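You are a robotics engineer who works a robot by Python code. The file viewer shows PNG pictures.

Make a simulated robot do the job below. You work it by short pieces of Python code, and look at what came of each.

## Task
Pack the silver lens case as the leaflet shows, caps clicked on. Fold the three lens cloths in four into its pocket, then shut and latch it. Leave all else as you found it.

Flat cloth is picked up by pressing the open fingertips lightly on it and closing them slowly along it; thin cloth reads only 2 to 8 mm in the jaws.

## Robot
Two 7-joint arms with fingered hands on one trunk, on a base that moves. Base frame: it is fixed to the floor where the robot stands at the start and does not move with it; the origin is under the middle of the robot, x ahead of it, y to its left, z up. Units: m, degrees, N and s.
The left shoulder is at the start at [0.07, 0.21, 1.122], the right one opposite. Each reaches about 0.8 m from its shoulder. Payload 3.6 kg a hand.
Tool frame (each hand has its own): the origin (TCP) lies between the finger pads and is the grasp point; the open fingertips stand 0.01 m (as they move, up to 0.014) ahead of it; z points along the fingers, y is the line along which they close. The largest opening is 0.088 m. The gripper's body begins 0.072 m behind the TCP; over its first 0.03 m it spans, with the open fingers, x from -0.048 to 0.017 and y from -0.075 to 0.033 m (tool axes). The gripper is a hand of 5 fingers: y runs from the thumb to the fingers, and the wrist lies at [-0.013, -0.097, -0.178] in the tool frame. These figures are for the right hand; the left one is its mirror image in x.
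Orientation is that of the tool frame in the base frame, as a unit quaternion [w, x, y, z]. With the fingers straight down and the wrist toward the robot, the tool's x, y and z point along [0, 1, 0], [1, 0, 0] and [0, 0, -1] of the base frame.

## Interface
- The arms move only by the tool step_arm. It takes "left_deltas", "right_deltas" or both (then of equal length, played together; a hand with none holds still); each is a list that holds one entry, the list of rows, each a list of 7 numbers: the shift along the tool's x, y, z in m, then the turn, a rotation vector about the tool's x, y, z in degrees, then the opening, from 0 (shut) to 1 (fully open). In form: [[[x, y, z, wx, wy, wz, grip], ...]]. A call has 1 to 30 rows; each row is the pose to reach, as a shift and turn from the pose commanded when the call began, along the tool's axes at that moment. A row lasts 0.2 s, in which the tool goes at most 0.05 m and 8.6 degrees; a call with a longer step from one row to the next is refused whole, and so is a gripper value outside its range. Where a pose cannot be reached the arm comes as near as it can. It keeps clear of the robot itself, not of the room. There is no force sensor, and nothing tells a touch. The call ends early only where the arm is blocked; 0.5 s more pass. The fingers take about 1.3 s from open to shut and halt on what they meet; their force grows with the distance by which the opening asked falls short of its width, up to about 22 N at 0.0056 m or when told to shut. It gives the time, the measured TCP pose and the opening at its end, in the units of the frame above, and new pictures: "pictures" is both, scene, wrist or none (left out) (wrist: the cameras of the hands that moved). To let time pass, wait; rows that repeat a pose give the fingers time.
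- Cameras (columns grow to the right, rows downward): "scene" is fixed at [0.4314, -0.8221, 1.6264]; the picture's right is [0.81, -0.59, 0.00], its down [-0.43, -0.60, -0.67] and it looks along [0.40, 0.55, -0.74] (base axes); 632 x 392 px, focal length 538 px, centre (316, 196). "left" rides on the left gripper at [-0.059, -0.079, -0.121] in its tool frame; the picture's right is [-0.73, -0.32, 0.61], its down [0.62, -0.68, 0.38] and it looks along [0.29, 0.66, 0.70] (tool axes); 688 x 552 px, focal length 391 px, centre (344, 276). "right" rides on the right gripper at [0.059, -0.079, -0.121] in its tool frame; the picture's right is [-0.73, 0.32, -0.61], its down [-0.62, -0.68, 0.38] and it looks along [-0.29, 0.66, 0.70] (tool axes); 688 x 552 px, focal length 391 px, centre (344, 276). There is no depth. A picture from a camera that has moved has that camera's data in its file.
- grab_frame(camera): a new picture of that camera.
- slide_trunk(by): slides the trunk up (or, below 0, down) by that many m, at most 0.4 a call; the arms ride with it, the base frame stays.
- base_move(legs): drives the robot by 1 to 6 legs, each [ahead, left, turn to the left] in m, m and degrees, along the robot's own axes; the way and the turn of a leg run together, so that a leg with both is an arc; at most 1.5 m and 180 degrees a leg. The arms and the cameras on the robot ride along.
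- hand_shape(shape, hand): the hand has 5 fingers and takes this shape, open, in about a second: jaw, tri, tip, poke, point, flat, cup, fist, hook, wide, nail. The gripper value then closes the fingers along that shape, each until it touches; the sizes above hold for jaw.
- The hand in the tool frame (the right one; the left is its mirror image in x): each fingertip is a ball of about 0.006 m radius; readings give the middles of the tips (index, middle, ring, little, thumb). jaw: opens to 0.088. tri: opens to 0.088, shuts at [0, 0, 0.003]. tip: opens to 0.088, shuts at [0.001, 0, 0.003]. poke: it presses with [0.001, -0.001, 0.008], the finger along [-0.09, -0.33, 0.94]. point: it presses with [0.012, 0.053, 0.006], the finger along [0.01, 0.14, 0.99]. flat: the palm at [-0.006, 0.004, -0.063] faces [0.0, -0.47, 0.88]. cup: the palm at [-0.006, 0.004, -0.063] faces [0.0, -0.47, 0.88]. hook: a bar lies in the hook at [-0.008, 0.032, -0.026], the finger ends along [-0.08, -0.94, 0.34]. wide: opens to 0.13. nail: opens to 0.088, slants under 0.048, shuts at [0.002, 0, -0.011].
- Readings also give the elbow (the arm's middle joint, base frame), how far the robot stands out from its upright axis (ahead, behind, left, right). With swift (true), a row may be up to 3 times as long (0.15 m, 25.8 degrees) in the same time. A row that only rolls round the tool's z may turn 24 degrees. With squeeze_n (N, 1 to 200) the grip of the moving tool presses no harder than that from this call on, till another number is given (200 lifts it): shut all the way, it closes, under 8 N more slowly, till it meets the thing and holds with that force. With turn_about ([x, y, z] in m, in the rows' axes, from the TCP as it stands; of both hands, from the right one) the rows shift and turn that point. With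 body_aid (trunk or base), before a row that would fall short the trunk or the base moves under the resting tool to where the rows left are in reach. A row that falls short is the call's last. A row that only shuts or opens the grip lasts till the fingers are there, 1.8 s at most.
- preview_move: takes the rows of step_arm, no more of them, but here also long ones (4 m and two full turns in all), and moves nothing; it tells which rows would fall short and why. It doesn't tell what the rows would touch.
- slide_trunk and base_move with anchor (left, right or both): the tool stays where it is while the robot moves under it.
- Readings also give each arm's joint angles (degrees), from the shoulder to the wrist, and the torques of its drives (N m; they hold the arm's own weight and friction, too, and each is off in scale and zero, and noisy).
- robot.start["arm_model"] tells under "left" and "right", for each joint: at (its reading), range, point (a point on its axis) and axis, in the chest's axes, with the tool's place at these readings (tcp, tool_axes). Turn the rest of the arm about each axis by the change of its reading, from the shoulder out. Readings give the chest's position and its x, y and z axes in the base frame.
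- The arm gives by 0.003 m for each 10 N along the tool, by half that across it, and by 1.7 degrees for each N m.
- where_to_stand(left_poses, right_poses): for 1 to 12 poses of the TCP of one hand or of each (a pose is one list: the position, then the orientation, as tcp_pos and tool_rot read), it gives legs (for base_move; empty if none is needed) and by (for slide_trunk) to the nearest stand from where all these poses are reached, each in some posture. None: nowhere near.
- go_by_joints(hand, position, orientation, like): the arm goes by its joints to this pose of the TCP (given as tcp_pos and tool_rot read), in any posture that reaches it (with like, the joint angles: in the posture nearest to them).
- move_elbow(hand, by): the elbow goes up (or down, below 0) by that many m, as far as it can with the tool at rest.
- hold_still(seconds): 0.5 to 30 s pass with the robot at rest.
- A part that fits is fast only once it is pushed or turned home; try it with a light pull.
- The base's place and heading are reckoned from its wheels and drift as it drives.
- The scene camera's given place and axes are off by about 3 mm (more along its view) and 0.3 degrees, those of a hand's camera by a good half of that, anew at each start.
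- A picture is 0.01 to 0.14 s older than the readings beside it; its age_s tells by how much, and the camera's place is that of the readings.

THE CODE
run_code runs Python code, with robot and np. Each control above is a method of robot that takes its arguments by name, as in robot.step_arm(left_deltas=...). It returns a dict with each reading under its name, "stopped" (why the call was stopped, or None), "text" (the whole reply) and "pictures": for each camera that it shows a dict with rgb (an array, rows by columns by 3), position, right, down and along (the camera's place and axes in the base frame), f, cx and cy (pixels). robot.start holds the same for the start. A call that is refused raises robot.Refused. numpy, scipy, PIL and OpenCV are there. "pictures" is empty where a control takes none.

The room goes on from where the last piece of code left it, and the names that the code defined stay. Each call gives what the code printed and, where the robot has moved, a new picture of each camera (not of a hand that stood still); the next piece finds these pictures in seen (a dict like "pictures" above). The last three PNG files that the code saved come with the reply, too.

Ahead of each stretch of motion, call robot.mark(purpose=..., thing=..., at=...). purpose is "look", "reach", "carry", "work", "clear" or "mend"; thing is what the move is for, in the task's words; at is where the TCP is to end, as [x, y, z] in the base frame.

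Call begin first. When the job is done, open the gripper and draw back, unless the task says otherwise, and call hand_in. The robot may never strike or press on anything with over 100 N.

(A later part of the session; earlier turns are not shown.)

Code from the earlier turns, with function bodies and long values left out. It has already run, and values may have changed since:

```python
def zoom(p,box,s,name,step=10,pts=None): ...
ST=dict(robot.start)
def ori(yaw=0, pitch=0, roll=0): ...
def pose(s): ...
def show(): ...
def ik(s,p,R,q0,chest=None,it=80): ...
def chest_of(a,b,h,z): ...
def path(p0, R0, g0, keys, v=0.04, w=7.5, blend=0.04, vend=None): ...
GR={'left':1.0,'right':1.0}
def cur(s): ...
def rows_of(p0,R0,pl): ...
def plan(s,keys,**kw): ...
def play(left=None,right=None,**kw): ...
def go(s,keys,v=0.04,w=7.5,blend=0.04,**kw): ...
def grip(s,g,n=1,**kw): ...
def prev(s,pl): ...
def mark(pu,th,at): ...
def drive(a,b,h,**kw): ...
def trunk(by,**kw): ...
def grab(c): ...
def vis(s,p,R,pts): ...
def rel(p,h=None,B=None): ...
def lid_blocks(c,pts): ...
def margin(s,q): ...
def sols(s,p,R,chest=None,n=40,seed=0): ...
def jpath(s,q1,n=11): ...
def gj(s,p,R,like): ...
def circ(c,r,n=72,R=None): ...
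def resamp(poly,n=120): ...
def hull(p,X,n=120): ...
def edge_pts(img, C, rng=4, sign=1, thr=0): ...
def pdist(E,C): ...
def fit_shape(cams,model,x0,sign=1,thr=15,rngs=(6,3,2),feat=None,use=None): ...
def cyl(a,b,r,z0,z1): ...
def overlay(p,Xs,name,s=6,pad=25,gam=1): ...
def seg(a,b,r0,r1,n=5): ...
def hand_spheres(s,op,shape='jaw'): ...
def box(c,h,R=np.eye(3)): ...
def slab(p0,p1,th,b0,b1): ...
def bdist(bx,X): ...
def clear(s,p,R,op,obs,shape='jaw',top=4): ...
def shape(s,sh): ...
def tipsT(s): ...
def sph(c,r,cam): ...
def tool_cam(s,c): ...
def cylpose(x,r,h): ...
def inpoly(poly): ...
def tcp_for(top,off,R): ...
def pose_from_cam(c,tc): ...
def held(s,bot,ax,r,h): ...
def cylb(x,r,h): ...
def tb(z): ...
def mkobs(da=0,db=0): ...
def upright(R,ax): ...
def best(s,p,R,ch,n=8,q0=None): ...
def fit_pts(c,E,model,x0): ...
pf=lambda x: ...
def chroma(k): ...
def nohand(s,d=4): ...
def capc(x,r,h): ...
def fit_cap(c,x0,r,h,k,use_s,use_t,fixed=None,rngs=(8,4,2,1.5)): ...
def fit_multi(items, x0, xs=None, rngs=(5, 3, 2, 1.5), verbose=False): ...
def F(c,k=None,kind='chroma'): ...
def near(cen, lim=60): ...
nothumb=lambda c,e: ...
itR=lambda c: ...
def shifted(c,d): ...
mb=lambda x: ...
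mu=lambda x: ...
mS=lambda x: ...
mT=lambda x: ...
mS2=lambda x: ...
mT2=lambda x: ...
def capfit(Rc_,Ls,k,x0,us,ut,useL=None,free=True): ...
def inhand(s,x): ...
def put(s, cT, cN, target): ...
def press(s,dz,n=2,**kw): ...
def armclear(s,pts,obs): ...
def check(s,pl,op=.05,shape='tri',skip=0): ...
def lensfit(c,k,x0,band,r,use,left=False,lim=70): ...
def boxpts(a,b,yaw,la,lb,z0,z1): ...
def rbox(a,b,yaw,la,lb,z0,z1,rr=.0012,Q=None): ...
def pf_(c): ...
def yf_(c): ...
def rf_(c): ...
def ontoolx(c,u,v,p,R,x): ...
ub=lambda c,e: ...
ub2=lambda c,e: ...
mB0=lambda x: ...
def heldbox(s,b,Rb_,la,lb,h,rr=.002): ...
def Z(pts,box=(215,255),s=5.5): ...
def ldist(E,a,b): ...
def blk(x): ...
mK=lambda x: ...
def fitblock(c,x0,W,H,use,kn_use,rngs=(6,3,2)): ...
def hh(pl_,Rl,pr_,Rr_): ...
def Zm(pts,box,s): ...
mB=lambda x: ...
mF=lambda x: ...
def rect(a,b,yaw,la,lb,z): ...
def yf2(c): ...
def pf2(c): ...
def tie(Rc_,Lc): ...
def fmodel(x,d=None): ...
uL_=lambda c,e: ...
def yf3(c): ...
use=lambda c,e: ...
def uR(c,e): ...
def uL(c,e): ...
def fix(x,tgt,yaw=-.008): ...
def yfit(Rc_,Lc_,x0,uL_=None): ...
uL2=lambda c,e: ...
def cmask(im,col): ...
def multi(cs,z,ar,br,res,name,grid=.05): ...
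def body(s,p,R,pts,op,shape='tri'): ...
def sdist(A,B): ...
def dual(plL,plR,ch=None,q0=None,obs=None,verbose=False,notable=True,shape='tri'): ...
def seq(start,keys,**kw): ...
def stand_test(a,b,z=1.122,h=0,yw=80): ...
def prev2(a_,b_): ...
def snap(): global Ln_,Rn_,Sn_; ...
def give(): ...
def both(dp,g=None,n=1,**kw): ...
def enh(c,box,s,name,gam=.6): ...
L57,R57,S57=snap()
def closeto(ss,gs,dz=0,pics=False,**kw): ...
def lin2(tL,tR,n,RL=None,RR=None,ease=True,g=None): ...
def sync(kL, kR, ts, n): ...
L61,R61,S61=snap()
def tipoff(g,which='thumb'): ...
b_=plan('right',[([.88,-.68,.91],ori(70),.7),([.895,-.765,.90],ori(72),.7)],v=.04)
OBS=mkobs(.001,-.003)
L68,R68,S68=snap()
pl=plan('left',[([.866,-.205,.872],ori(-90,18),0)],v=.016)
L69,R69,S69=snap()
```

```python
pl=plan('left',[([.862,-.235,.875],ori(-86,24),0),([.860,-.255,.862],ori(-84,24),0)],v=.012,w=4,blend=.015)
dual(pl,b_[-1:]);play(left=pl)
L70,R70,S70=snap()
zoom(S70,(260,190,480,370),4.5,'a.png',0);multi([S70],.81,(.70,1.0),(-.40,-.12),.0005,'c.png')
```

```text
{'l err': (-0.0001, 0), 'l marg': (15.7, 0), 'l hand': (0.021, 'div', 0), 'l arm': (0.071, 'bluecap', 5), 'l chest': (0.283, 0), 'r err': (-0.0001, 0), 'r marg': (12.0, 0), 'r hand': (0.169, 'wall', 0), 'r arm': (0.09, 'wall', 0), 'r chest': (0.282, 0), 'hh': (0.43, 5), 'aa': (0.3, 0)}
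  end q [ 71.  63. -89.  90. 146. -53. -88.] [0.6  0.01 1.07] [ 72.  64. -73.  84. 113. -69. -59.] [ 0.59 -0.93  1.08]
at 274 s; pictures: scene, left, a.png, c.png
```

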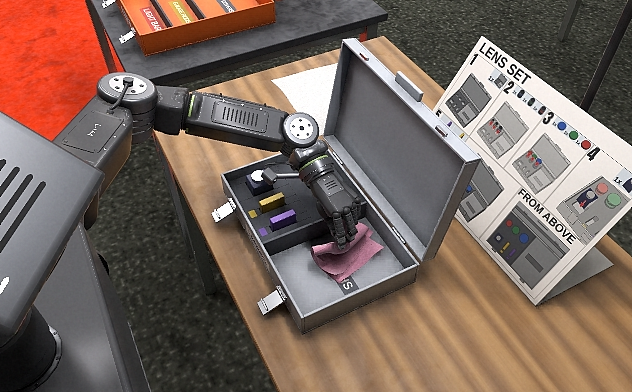

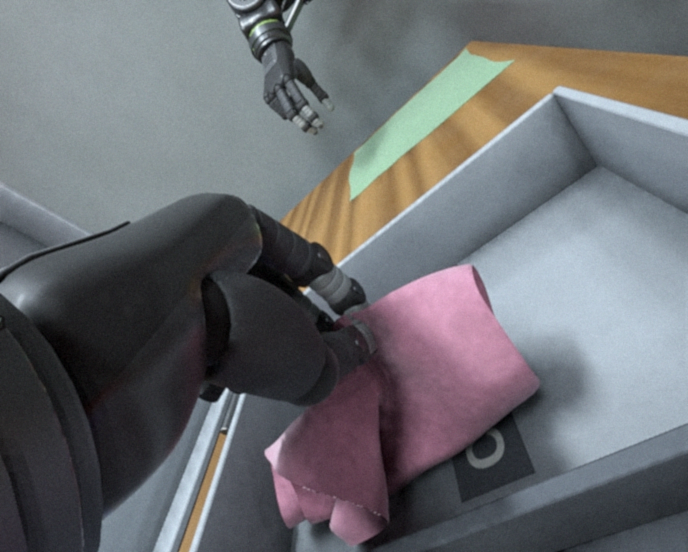

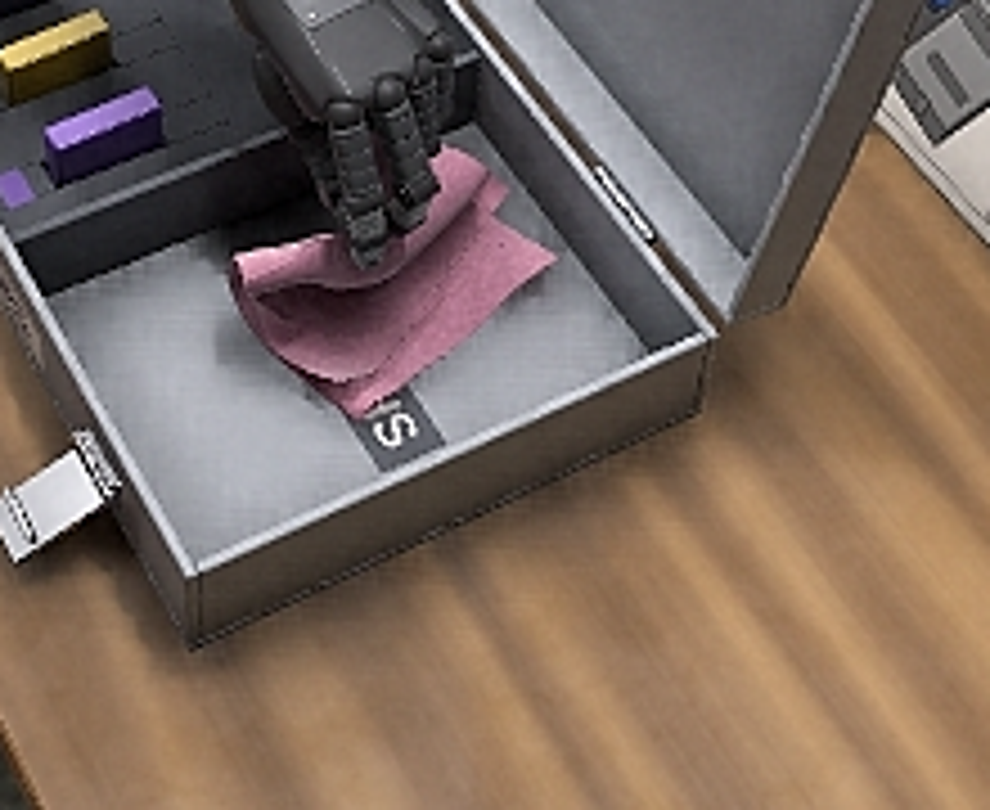

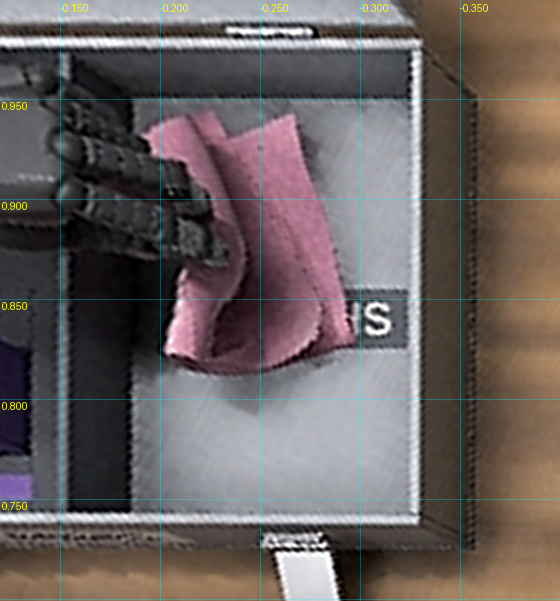

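```python
for b,z,pt,op in [(-.218,.846,10,.015),(-.22,.842,5,.018),(-.222,.84,0,.02),(-.222,.845,10,.02)]:
    print(b,z,pt,clear('left',[.855,b,z],ori(-86,pt),op,OBS,'tri',2))
mark('mend','pink lens cloth',[.852,-.222,.842])
pl=plan('left',[([.858,-.265,.93],ori(-85,16),0),([.855,-.32,.985],ori(-85,10),0),([.852,-.43,.975],ori(-85,10),0),([.852,-.42,.935],ori(-85,12),0),([.852,-.345,.892],ori(-85,14),0),([.852,-.285,.856],ori(-85,12),0),([.852,-.245,.843],ori(-85,8),0)],v=.024,w=5,blend=.03)
print(len(pl));dual(pl,b_[-1:]);play(left=pl)
L71,R71,S71=snap()
zoom(S71,(260,190,480,370),4.5,'a.png',0);multi([S71],.81,(.70,1.0),(-.40,-.12),.0005,'c.png')
```

```text
-0.218 0.846 10 [(0.0051, 'thumb', 'div'), (0.0191, 'thumb', 'foam')]
-0.22 0.842 5 [(0.0056, 'thumb', 'div'), (0.0181, 'thumb', 'foam')]
-0.222 0.84 0 [(0.0074, 'thumb', 'div'), (0.0185, 'thumb', 'foam')]
-0.222 0.845 10 [(0.0064, 'thumb', 'div'), (0.02, 'thumb', 'foam')]
23
  {'l err': (-0.0001, 22), 'l marg': (19.1, 0), 'l hand': (0.025, 'caseR', 17), 'l arm': (0.086, 'bluecap', 0), 'l chest': (0.247, 11), 'r err': (-0.0001, 0), 'r marg': (12.3, 0), 'r hand': (0.169, 'wall', 0), 'r arm': (0.09, 'wall', 0), 'r chest': (0.282, 0), 'hh': (0.263, 12), 'aa': (0.301, 0)}
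  end q [ 79.  61. -96.  94. 128. -52. -72.] [0.61 0.01 1.09] [ 72.  64. -73.  84. 113. -69. -59.] [ 0.59 -0.93  1.08]
at 279 s; pictures: scene, left, a.png, c.png
```

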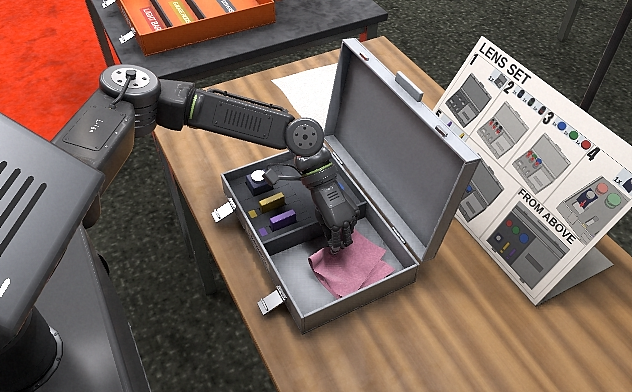

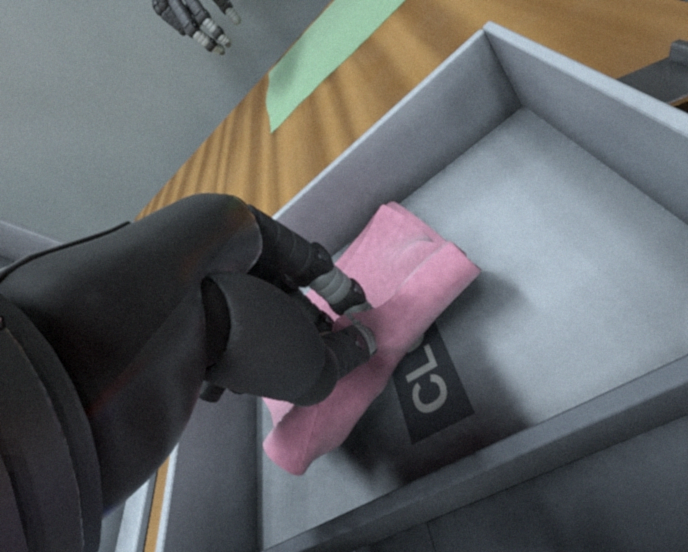

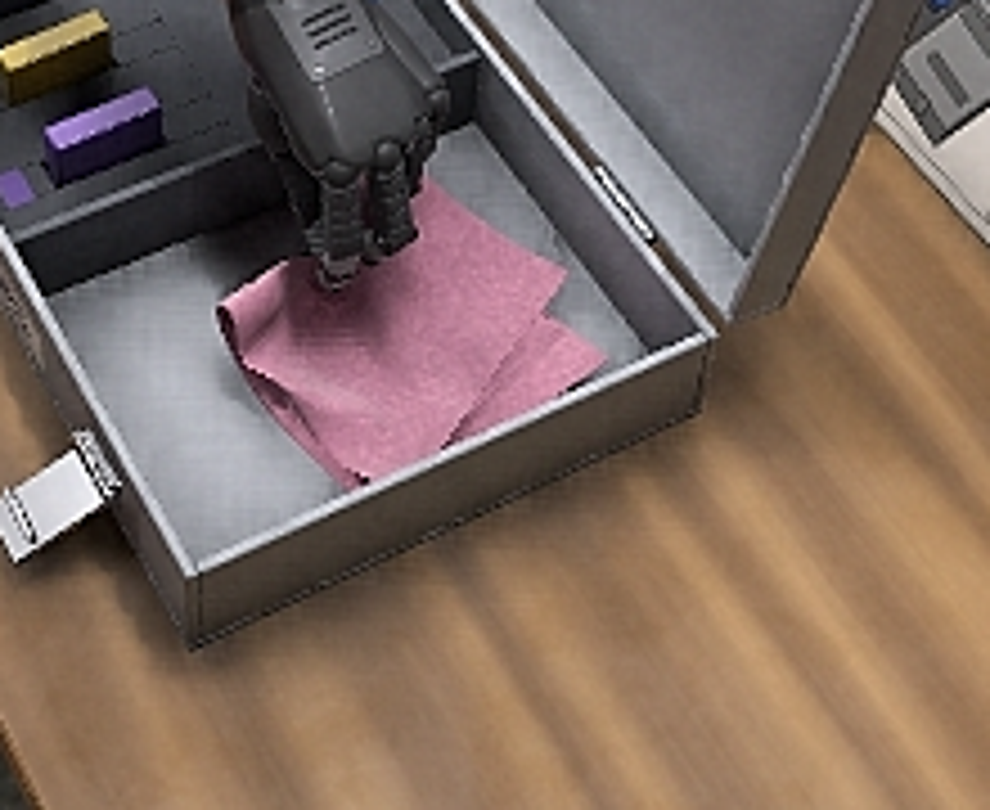

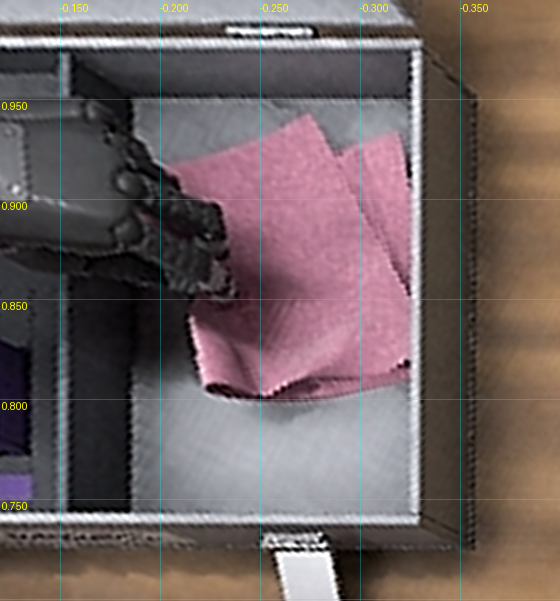

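```python
print(clear('left',[.852,-.231,.828],ori(-85,4),.022,OBS,'tri',2))
mark('carry','pink lens cloth',[.852,-.231,.828])
go('left',[([.852,-.231,.828],ori(-85,4),0)],v=.01,w=3)
mark('clear','pink lens cloth',[.82,-.27,.92])
grip('left',.25)
go('left',[([.852,-.229,.868],None,.3),([.815,-.25,.92],ori(-80,0),.5)],v=.025,blend=.015)
L72,R72,S72=snap()
zoom(S72,(260,190,480,370),4.5,'a.png',0);multi([S72,L72],.81,(.70,1.0),(-.40,-.12),.0005,'c.png')
```

```text
[(0.0091, 'thumb', 'div'), (0.0173, 'thumb', 'table')]
at 283 s; pictures: scene, left, a.png, c.png
```

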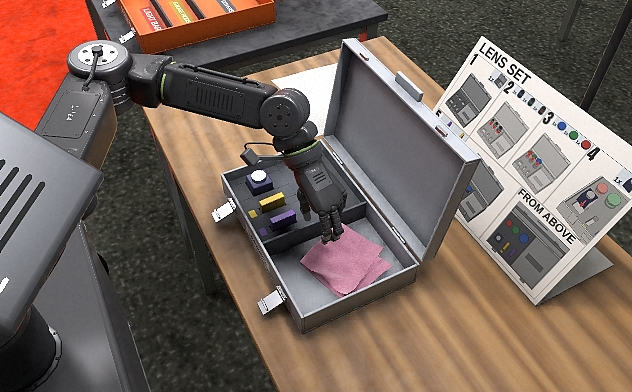

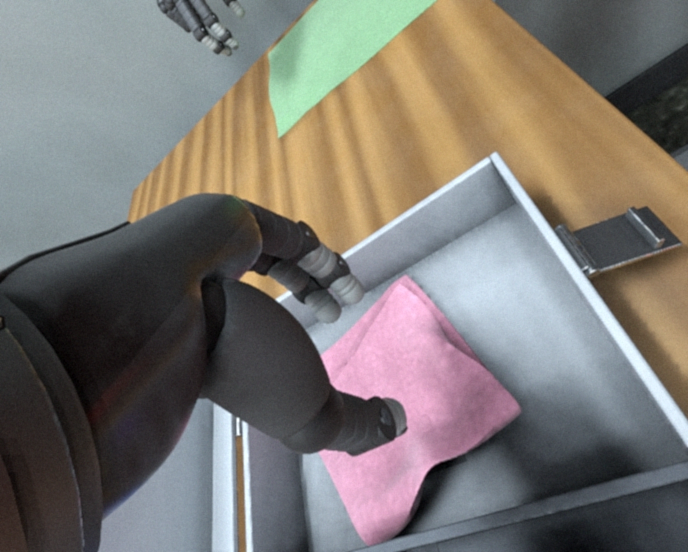

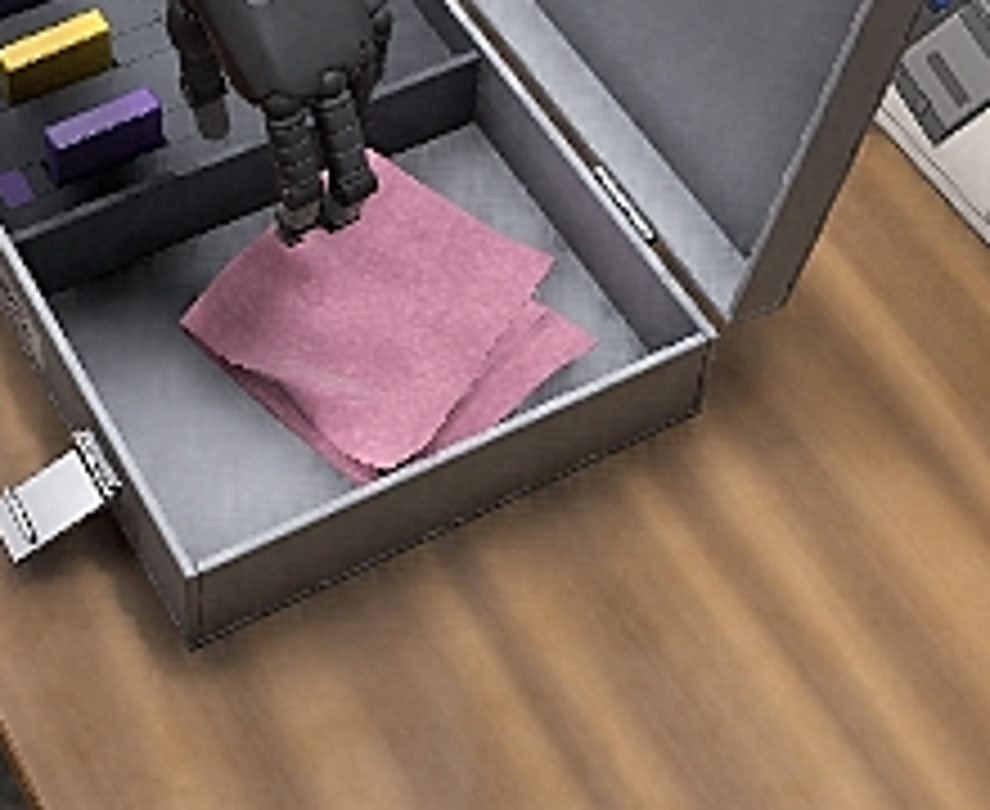

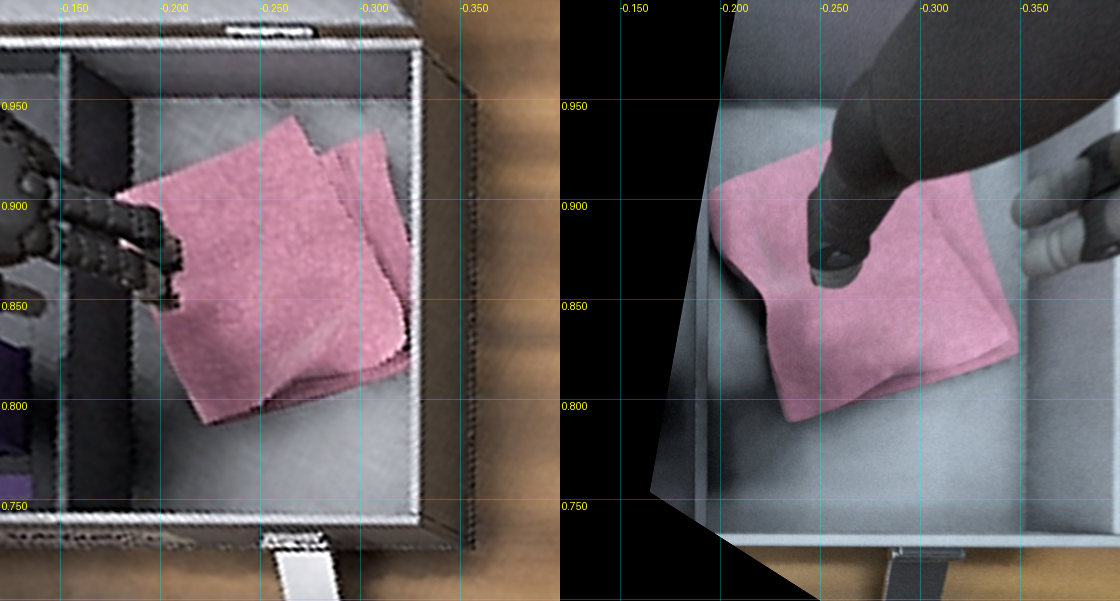

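```python
multi([R72,L61,L57],.802,(.63,1.0),(-.95,-.60),.0008,'c.png')
for yw in (-88,-78):
    a_=plan('left',[([.77,-.45,.915],ori(-78),.7),([.715,-.70,.89],ori(yw),.8),([.702,-.767,.85],ori(yw),.8),([.702,-.767,.81],None,.8)],v=.045)
    b_=plan('right',[([.905,-.775,.85],ori(82),.8),([.905,-.775,.81],None,.8)],v=.02)
    q=dual(a_,b_);t=prev2(a_,b_)
```

```text
{'l err': (-0.0, 0), 'l marg': (1.1, 14), 'l hand': (0.053, 'caseR', 3), 'l arm': (0.138, 'table', 14), 'l chest': (0.137, 10), 'r err': (-0.0001, 5), 'r marg': (8.0, 2), 'r hand': (0.157, 'wall', 3), 'r arm': (0.094, 'wall', 0), 'r chest': (0.265, 5), 'hh': (0.074, 13), 'aa': (0.07, 12)}
  end q [  80.  -22. -107.   71.   79.  -38.   10.] [ 0.7  -0.39  1.07] [ 64.  55. -73.  68. 115. -70. -80.] [ 0.62 -0.9   1.04]
every row is in reach
left fingertips at the last pose, as now bent (base frame): [[0.575, -0.886, 0.807], [0.589, -0.888, 0.807], [0.607, -0.856, 0.857], [0.617, -0.856, 0.862], [0.589, -0.831, 0.808]]
right fingertips at the last pose, as now bent (base frame): [[0.789, -0.859, 0.805], [0.802, -0.863, 0.805], [0.804, -0.907, 0.855], [0.813, -0.911, 0.861], [0.775, -0.932, 0.806]]
  {'l err': (-0.0001, 14), 'l marg': (1.0, 14), 'l hand': (0.053, 'caseR', 3), 'l arm': (0.138, 'table', 14), 'l chest': (0.127, 10), 'r err': (-0.0001, 5), 'r marg': (8.0, 2), 'r hand': (0.157, 'wall', 3), 'r arm': (0.094, 'wall', 0), 'r chest': (0.265, 5), 'hh': (0.077, 13), 'aa': (0.072, 12)}
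  end q [  80.  -22. -107.   74.   66.  -41.   30.] [ 0.7  -0.39  1.07] [ 64.  55. -73.  68. 115. -70. -80.] [ 0.62 -0.9   1.04]
every row is in reach
left fingertips at the last pose, as now bent (base frame): [[0.58, -0.888, 0.807], [0.594, -0.887, 0.807], [0.606, -0.852, 0.857], [0.616, -0.85, 0.862], [0.583, -0.83, 0.808]]
right fingertips at the last pose, as now bent (base frame): [[0.789, -0.859, 0.805], [0.802, -0.863, 0.805], [0.804, -0.907, 0.855], [0.813, -0.911, 0.861], [0.775, -0.932, 0.806]]
at 283 s; pictures: scene, c.png
```

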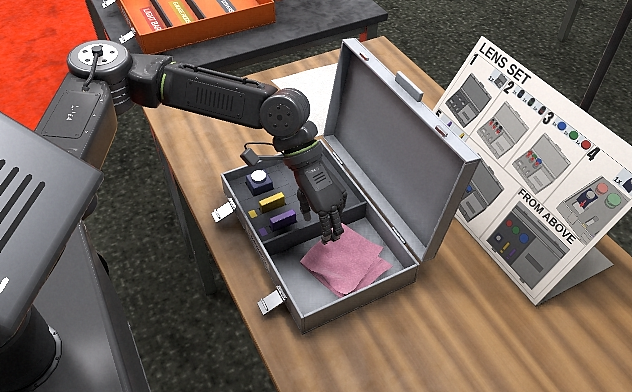

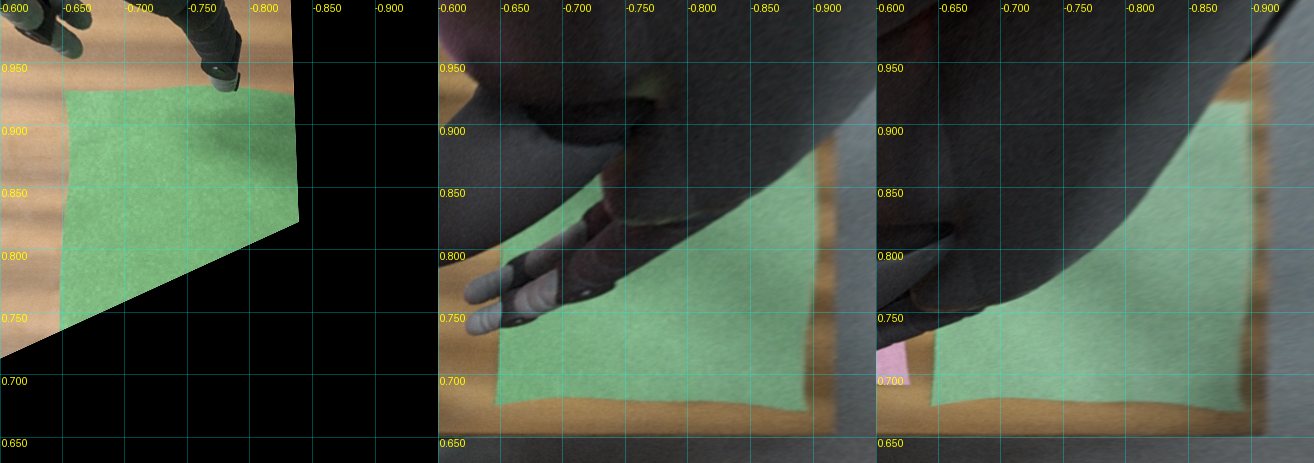

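```python
gL=np.array([.704,-.7705]);gR=np.array([.906,-.778])
a_=plan('left',[([.77,-.45,.915],ori(-78),.7),([.715,-.71,.885],ori(-88,.3),.8),([gL[0],gL[1],.845],ori(-88,.3),.8),([gL[0],gL[1],.82],None,.8)],v=.045,blend=.02)
b_=plan('right',[([gR[0],gR[1],.85],ori(84,.3),.8),([gR[0],gR[1],.82],None,.8)],v=.012)
b_=[(cur('right')[0],cur('right')[1],GR['right'])]*max(0,len(a_)-len(b_))+b_
q=dual(a_,b_)
mark('reach','green lens cloth',[gR[0],gR[1],.81])
play(left=a_,right=b_,squeeze_n=200);show()
E0={s:pose(s)[0]-cur(s)[0] for s in ('left','right')}
L73,R73,S73=snap()
multi([L73,R73],.802,(.63,1.0),(-.95,-.60),.0007,'c.png');zoom(S73,(260,190,480,370),4.5,'a.png',0)
```

```text
{'l err': (-0.0001, 12), 'l marg': (1.0, 14), 'l hand': (0.053, 'caseR', 3), 'l arm': (0.147, 'lidT', 0), 'l chest': (0.14, 10), 'r err': (-0.0002, 12), 'r marg': (6.3, 10), 'r hand': (0.153, 'wall', 12), 'r arm': (0.091, 'wall', 0), 'r chest': (0.266, 13), 'hh': (0.079, 13), 'aa': (0.077, 13)}
  end q [  80.  -22. -105.   70.   79.  -40.    9.] [ 0.7  -0.39  1.07] [ 65.  55. -73.  67. 116. -73. -82.] [ 0.62 -0.9   1.05]
left [ 0.7045 -0.7706  0.8194] ypr [-87.9   0.1  -0.1] open 0.0699 tri q [69.1, -19.7, -93.4, 71.8, 66.5, -50.3, 5.9] elb [ 0.697 -0.379  1.022]
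right [ 0.907  -0.7771  0.8196] ypr [83.8  0.5 -0.2] open 0.0713 tri q [65.5, 55.4, -73.5, 68.6, 115.9, -71.9, -80.8] elb [ 0.618 -0.906  1.048]
base [ 0.3665 -0.4613  0.05  ] chest z 1.1224 t 287.0 stopped None
at 287 s; pictures: scene, right, left, c.png, a.png
```

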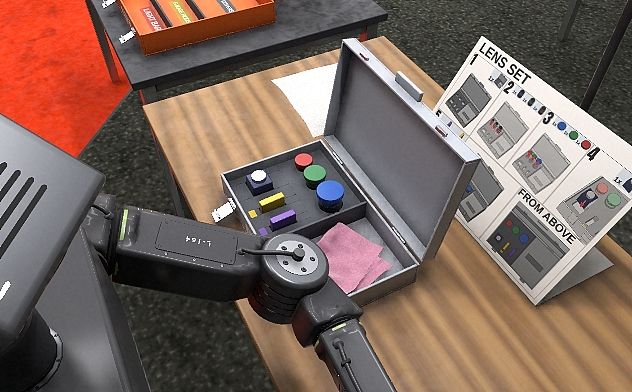

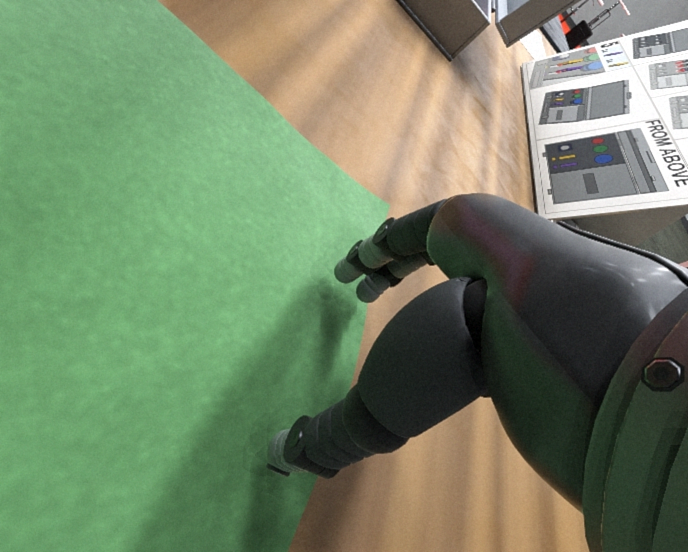

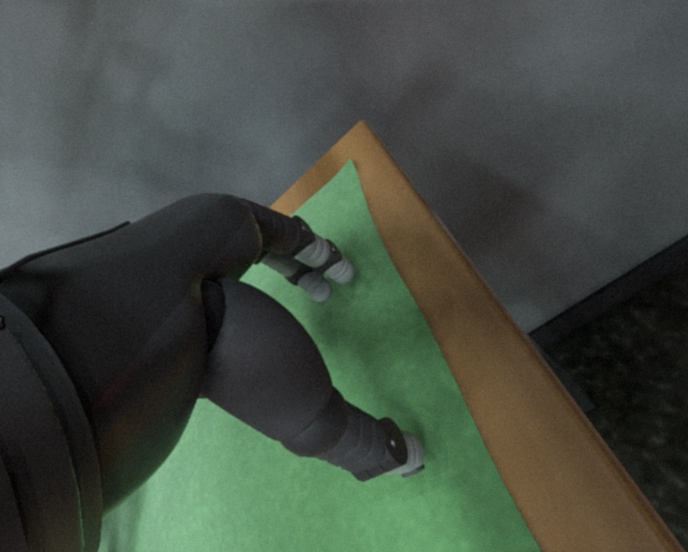

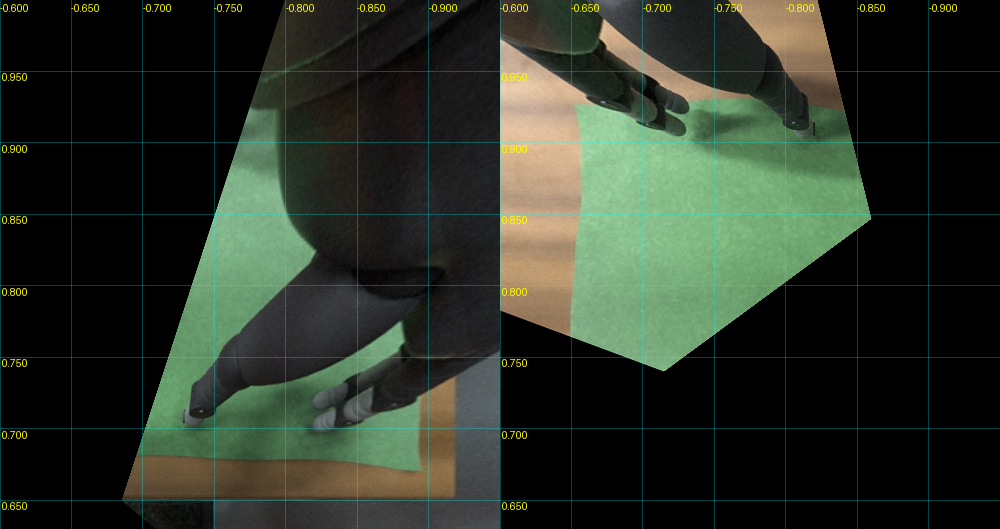

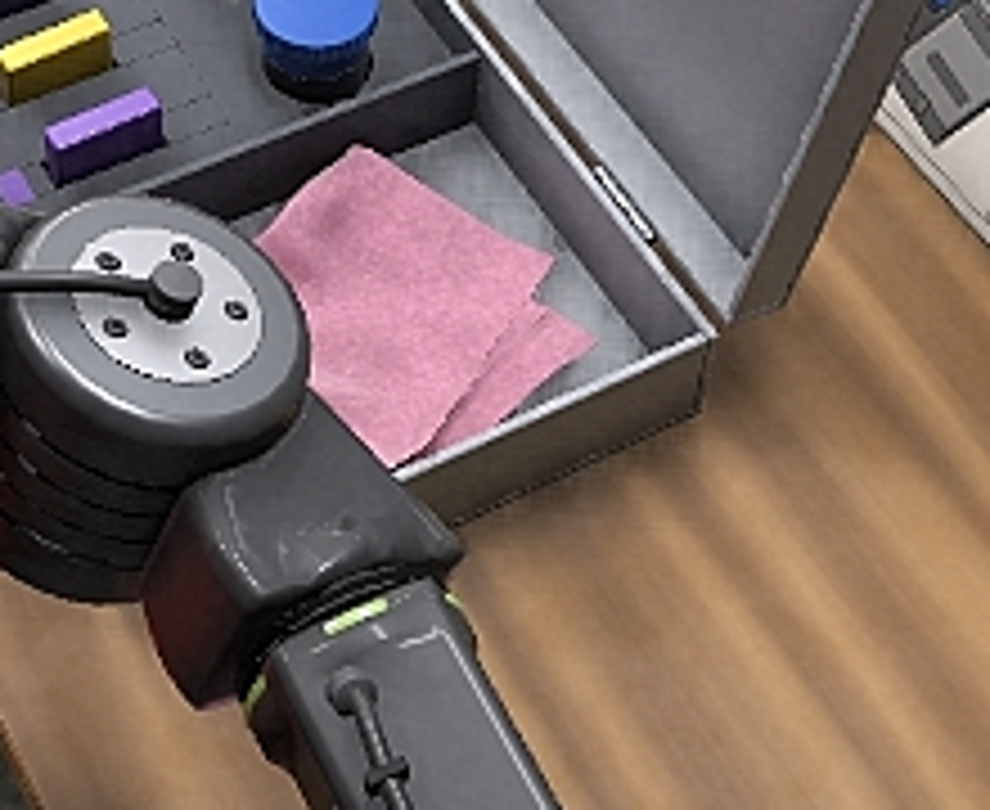

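```python
def touch_close(tg,g0,want=.0016,z0=.8092,n=12):
    pl={}
    for s,t in tg.items():
        p,R=cur(s);t=np.r_[t,z0]-E0[s];pl[s]=[(t+[0,0,.003],R,g0),(t,R,g0)]
    play(**pl);give()
    pl={}
    for s in tg:
        gv=(pose(s)[0]-cur(s)[0]-E0[s])[2];dz=float(np.clip(gv-want,-.0015,.001));p,R=cur(s)
        pl[s]=[(p+[0,0,dz+.0001*(i%2)+.0005*i/n],R,g) for i,g in enumerate(np.linspace(g0,0,n+1)[1:])]
    play(**pl);give()
    for s in tg: print(s,ST[s+'_fingertips'][0],ST[s+'_fingertips'][1],ST[s+'_fingertips'][4])
mark('work','green lens cloth',[.903,-.779,.81])
touch_close({'left':[.704,-.7705],'right':[.903,-.779]},.8)
L74,R74,S74=snap()
multi([L74,R74],.802,(.63,1.0),(-.95,-.60),.0007,'c.png')
```

```text
left [ 0.7038 -0.7699  0.81  ] give [-0.0002  0.0006  0.0008] open 0.0699 tips z [0.8068 0.8069 0.8076]
right [ 0.9026 -0.7791  0.81  ] give [-0.0004 -0.0001  0.0008] open 0.0713 tips z [0.8064 0.8073 0.8058]
left [ 0.7041 -0.7694  0.8098] give [0.0001 0.0011 0.0008] open 0.007 tips z [0.8087 0.8091 0.8097]
right [ 0.9026 -0.7785  0.8097] give [-0.0004  0.0005  0.0007] open 0.0064 tips z [0.8067 0.8075 0.8108]
left [-0.0091, 0.009, 0.0011] [0.0058, 0.0088, 0.0007] [-0.0006, -0.0017, 0.0001]
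right [0.0076, 0.0091, 0.0031] [-0.0077, 0.007, 0.0023] [0.0015, 0.0007, -0.0011]
at 296 s; pictures: scene, right, left, c.png
```

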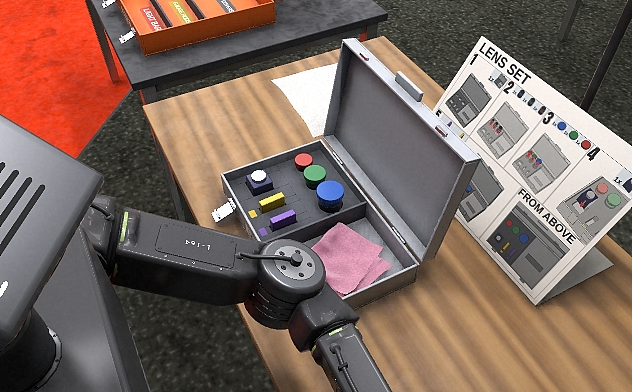

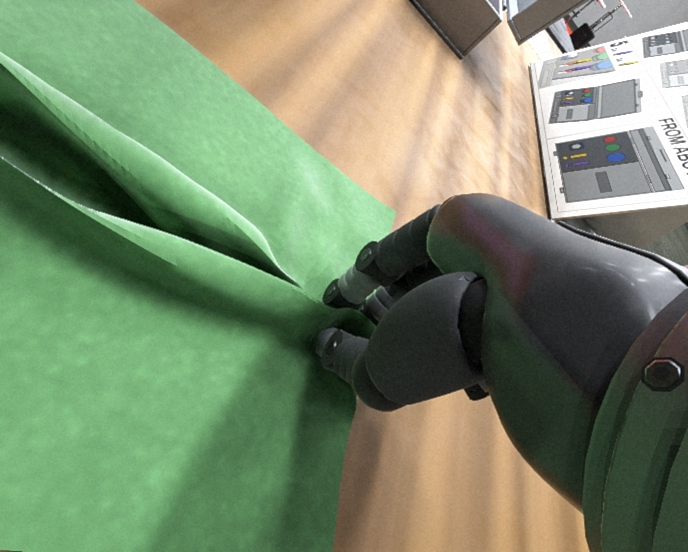

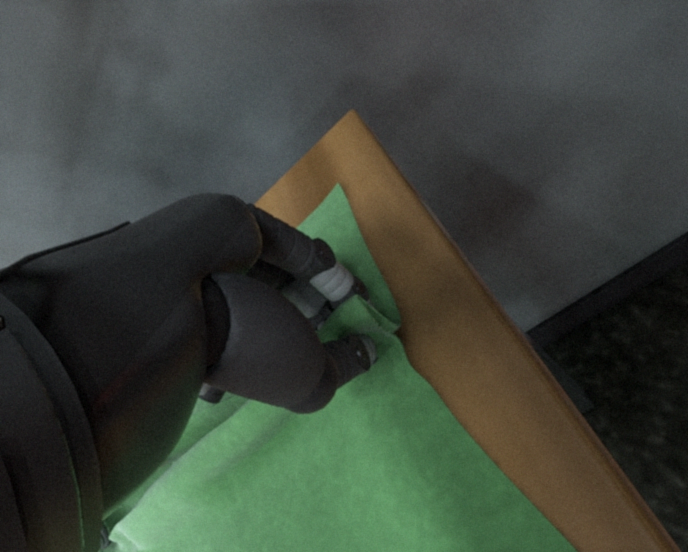

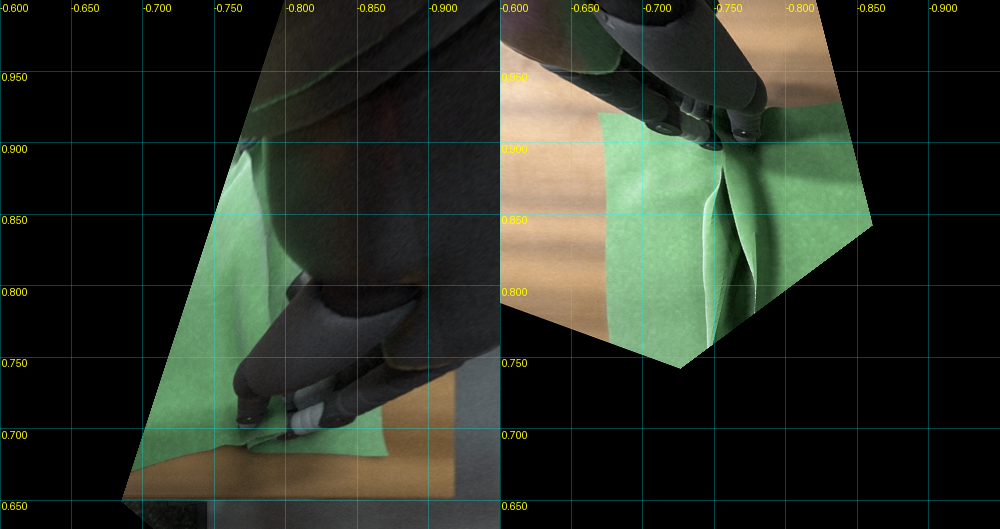

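```python
pl=sync([([.703,-.765,.87],ori(-88,0),0),([.705,-.68,.94],ori(-88,0),0),([.712,-.56,.95],ori(-88,0),0)],[([.905,-.772,.87],ori(84,0),0),([.908,-.685,.94],ori(86,0),0),([.915,-.56,.95],ori(87,0),0)],[.33,.7,1],16)
dual(pl['left'],pl['right'])
mark('work','green lens cloth',[.915,-.56,.95])
play(**pl);give()
L75,R75,S75=snap()
zoom(S75,(300,250,520,392),4,'a.png',0)
```

```text
left max step 0.028 0.1
right max step 0.028 0.4
  {'l err': (-0.0002, 3), 'l marg': (3.1, 0), 'l hand': (0.211, 'caseF', 15), 'l arm': (0.095, 'caseF', 0), 'l chest': (0.122, 9), 'r err': (-0.0002, 3), 'r marg': (2.9, 8), 'r hand': (0.152, 'wall', 0), 'r arm': (0.109, 'wall', 5), 'r chest': (0.246, 15), 'hh': (0.082, 0), 'aa': (0.077, 6)}
  end q [ 78.  19. -77. 118.  77. -67.  10.] [ 0.73 -0.18  1.06] [ 81.  38. -75.  83. 108. -72. -46.] [ 0.69 -0.84  1.09]
left [ 0.7131 -0.5591  0.9504] give [0.0006 0.001  0.001 ] open 0.0067 tips z [0.9491 0.9481 0.9515]
right [ 0.9151 -0.5584  0.95  ] give [-0.0009  0.0007  0.0004] open 0.0038 tips z [0.9474 0.9487 0.9508]
at 301 s; pictures: scene, right, left, a.png
```

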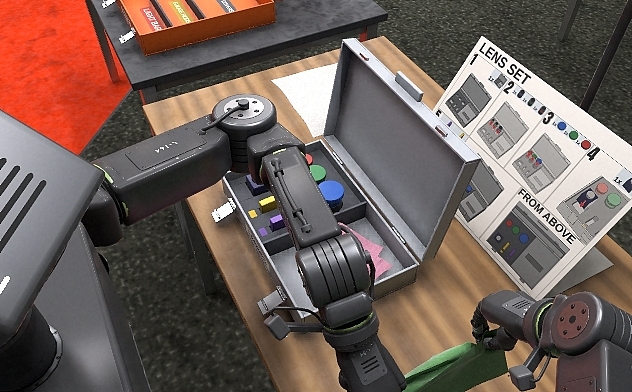

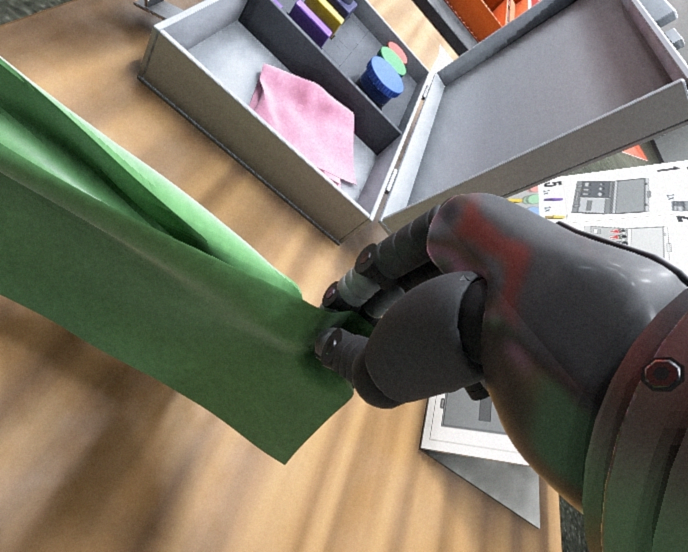

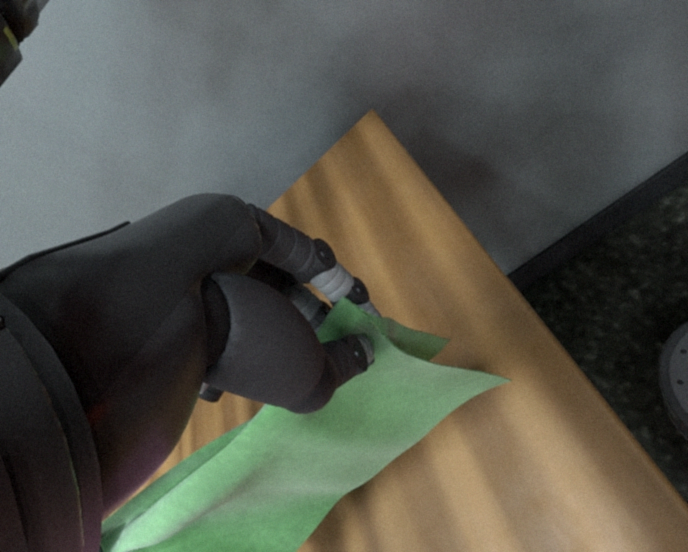

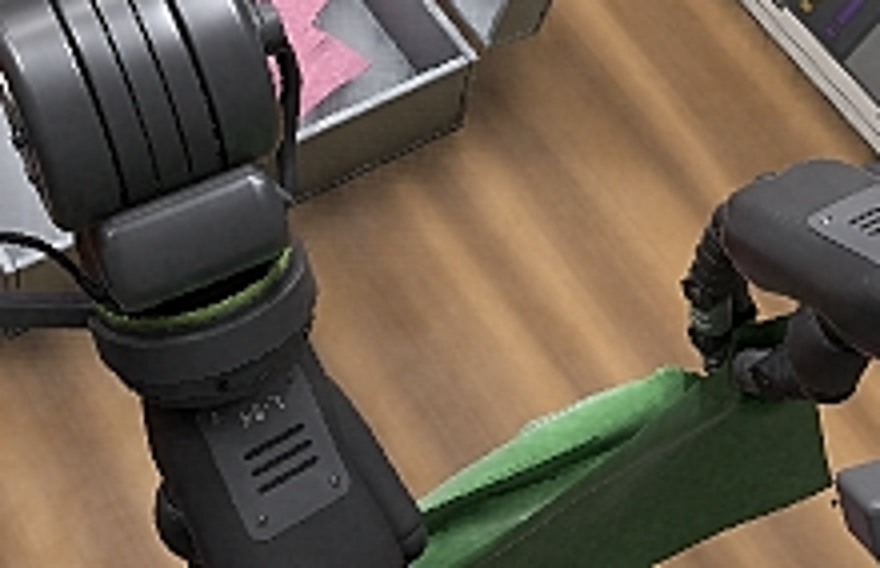

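```python
kL=[([.712,-.53,.918],ori(-88,3),0),([.712,-.475,.862],ori(-88,10),0),([.712,-.435,.824],ori(-88,15),0)]
kR=[([.915,-.53,.918],ori(87,0),0),([.915,-.475,.862],ori(87,-4),0),([.915,-.438,.824],ori(87,-8),0)]
pl=sync(kL,kR,[.27,.68,1],13);dual(pl['left'],pl['right'])
print(clear('right',[.915,-.438,.824],ori(87,-8),.035,OBS,'tri',2),clear('left',[.712,-.435,.824],ori(-88,15),.035,OBS,'tri',3))
mark('work','green lens cloth',[.915,-.438,.824])
play(**pl);give()
L76,R76,S76=snap()
multi([L76,R76,S76],.803,(.63,1.0),(-.66,-.34),.0007,'c.png')
```

```text
left max step 0.02 1.7
right max step 0.02 1.1
  {'l err': (-0.0001, 0), 'l marg': (16.6, 8), 'l hand': (0.027, 'caseF', 12), 'l arm': (0.067, 'caseF', 12), 'l chest': (0.128, 0), 'r err': (-0.0002, 2), 'r marg': (14.3, 0), 'r hand': (0.04, 'lidR', 12), 'r arm': (0.115, 'lidR', 12), 'r chest': (0.21, 12), 'hh': (0.085, 0), 'aa': (0.127, 0)}
  end q [ 64.  52. -93. 126.  81. -31. -23.] [ 0.63 -0.02  1.03] [ 79.  16. -93.  70. 100. -57. -39.] [ 0.73 -0.73  1.07]
[(0.0113, 'fingers', 'table'), (0.0178, 'thumb', 'table')] [(0.0085, 'thumb', 'table'), (0.0207, 'fingers', 'table'), (0.0235, 'thumb', 'caseF')]
left [ 0.7126 -0.4345  0.8239] give [0.0002 0.0005 0.0005] open 0.0067 tips z [0.8249 0.8233 0.8247]
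right [ 0.9151 -0.4364  0.8239] give [-0.0009  0.0007  0.0003] open 0.0038 tips z [0.8203 0.8217 0.8247]
at 305 s; pictures: scene, right, left, c.png
```

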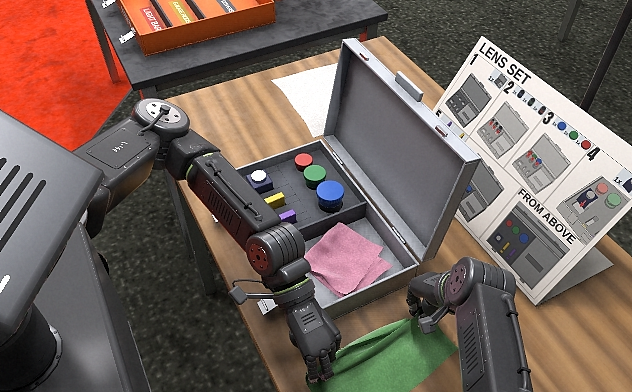

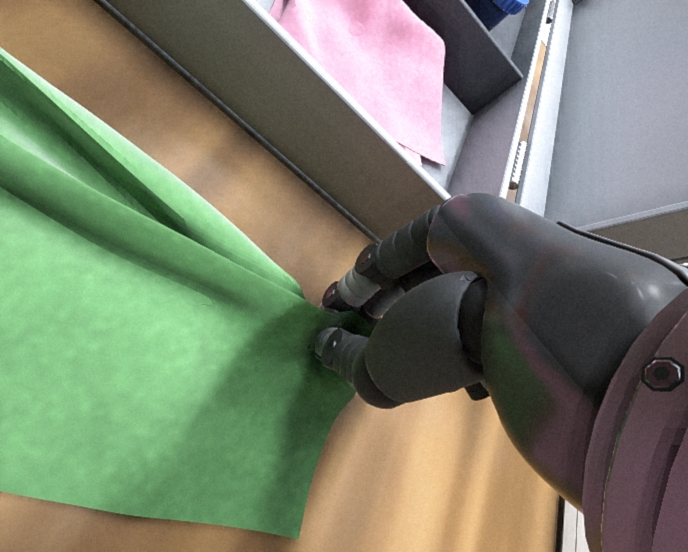

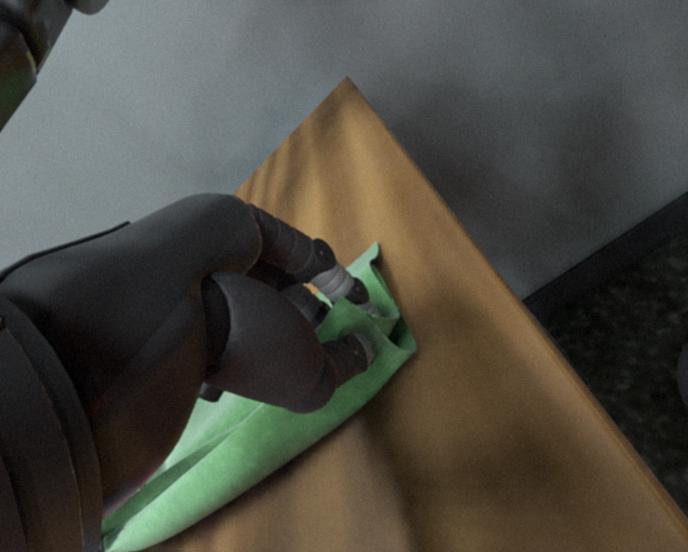

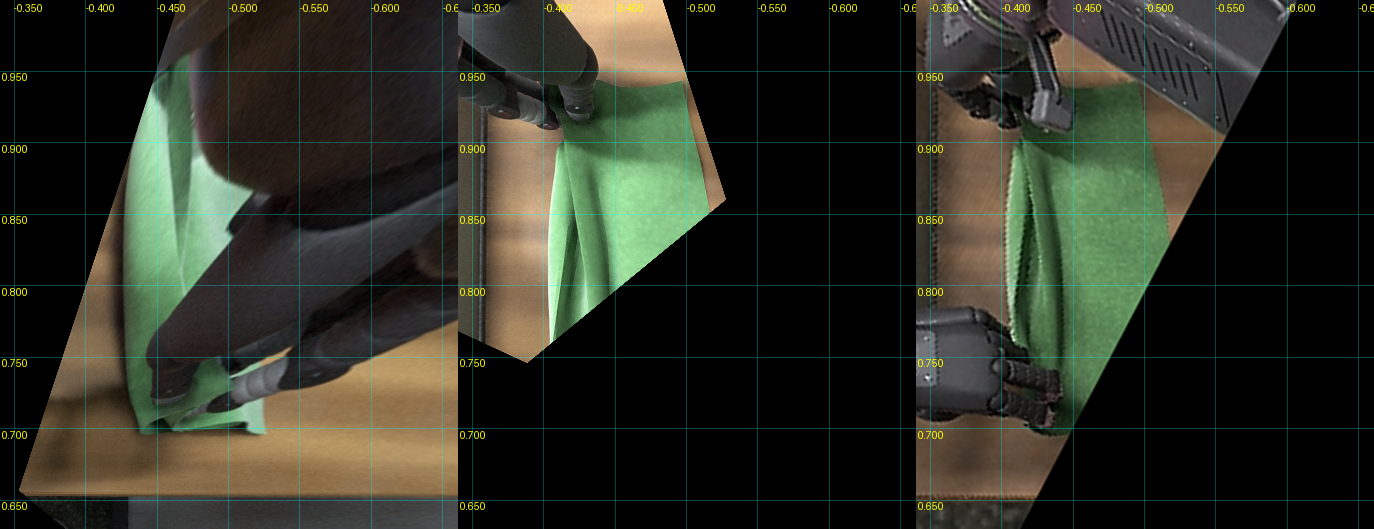

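```python
mark('clear','green lens cloth',[.905,-.42,.89])
closeto(['left','right'],[.3])
La,Ra,Sa=snap()
kL=[([.712,-.412,.836],ori(-88,12),.3),([.712,-.395,.862],ori(-88,8),.3),([.71,-.41,.90],ori(-85,0),.45)]
kR=[([.915,-.415,.838],ori(87,-4),.3),([.913,-.402,.864],ori(87,0),.3),([.90,-.44,.90],ori(85,0),.45)]
pl=sync(kL,kR,[.35,.65,1],9);dual(pl['left'],pl['right'])
multi([La,Ra,Sa],.803,(.63,1.0),(-.66,-.34),.0007,'c.png')
```

```text
left max step 0.016 3.0
right max step 0.018 1.9
  {'l err': (-0.0002, 2), 'l marg': (10.1, 8), 'l hand': (0.018, 'caseF', 4), 'l arm': (0.07, 'caseF', 0), 'l chest': (0.123, 8), 'r err': (-0.0001, 1), 'r marg': (24.4, 0), 'r hand': (0.009, 'caseR', 3), 'r arm': (0.107, 'lidR', 3), 'r chest': (0.209, 1), 'hh': (0.091, 6), 'aa': (0.151, 0)}
  end q [ 79.  51. -88. 134.  82. -53.  -2.] [ 0.65 -0.03  1.08] [ 83.  25. -88.  83. 103. -56. -33.] [ 0.73 -0.77  1.09]
at 307 s; pictures: scene, right, left, c.png
```

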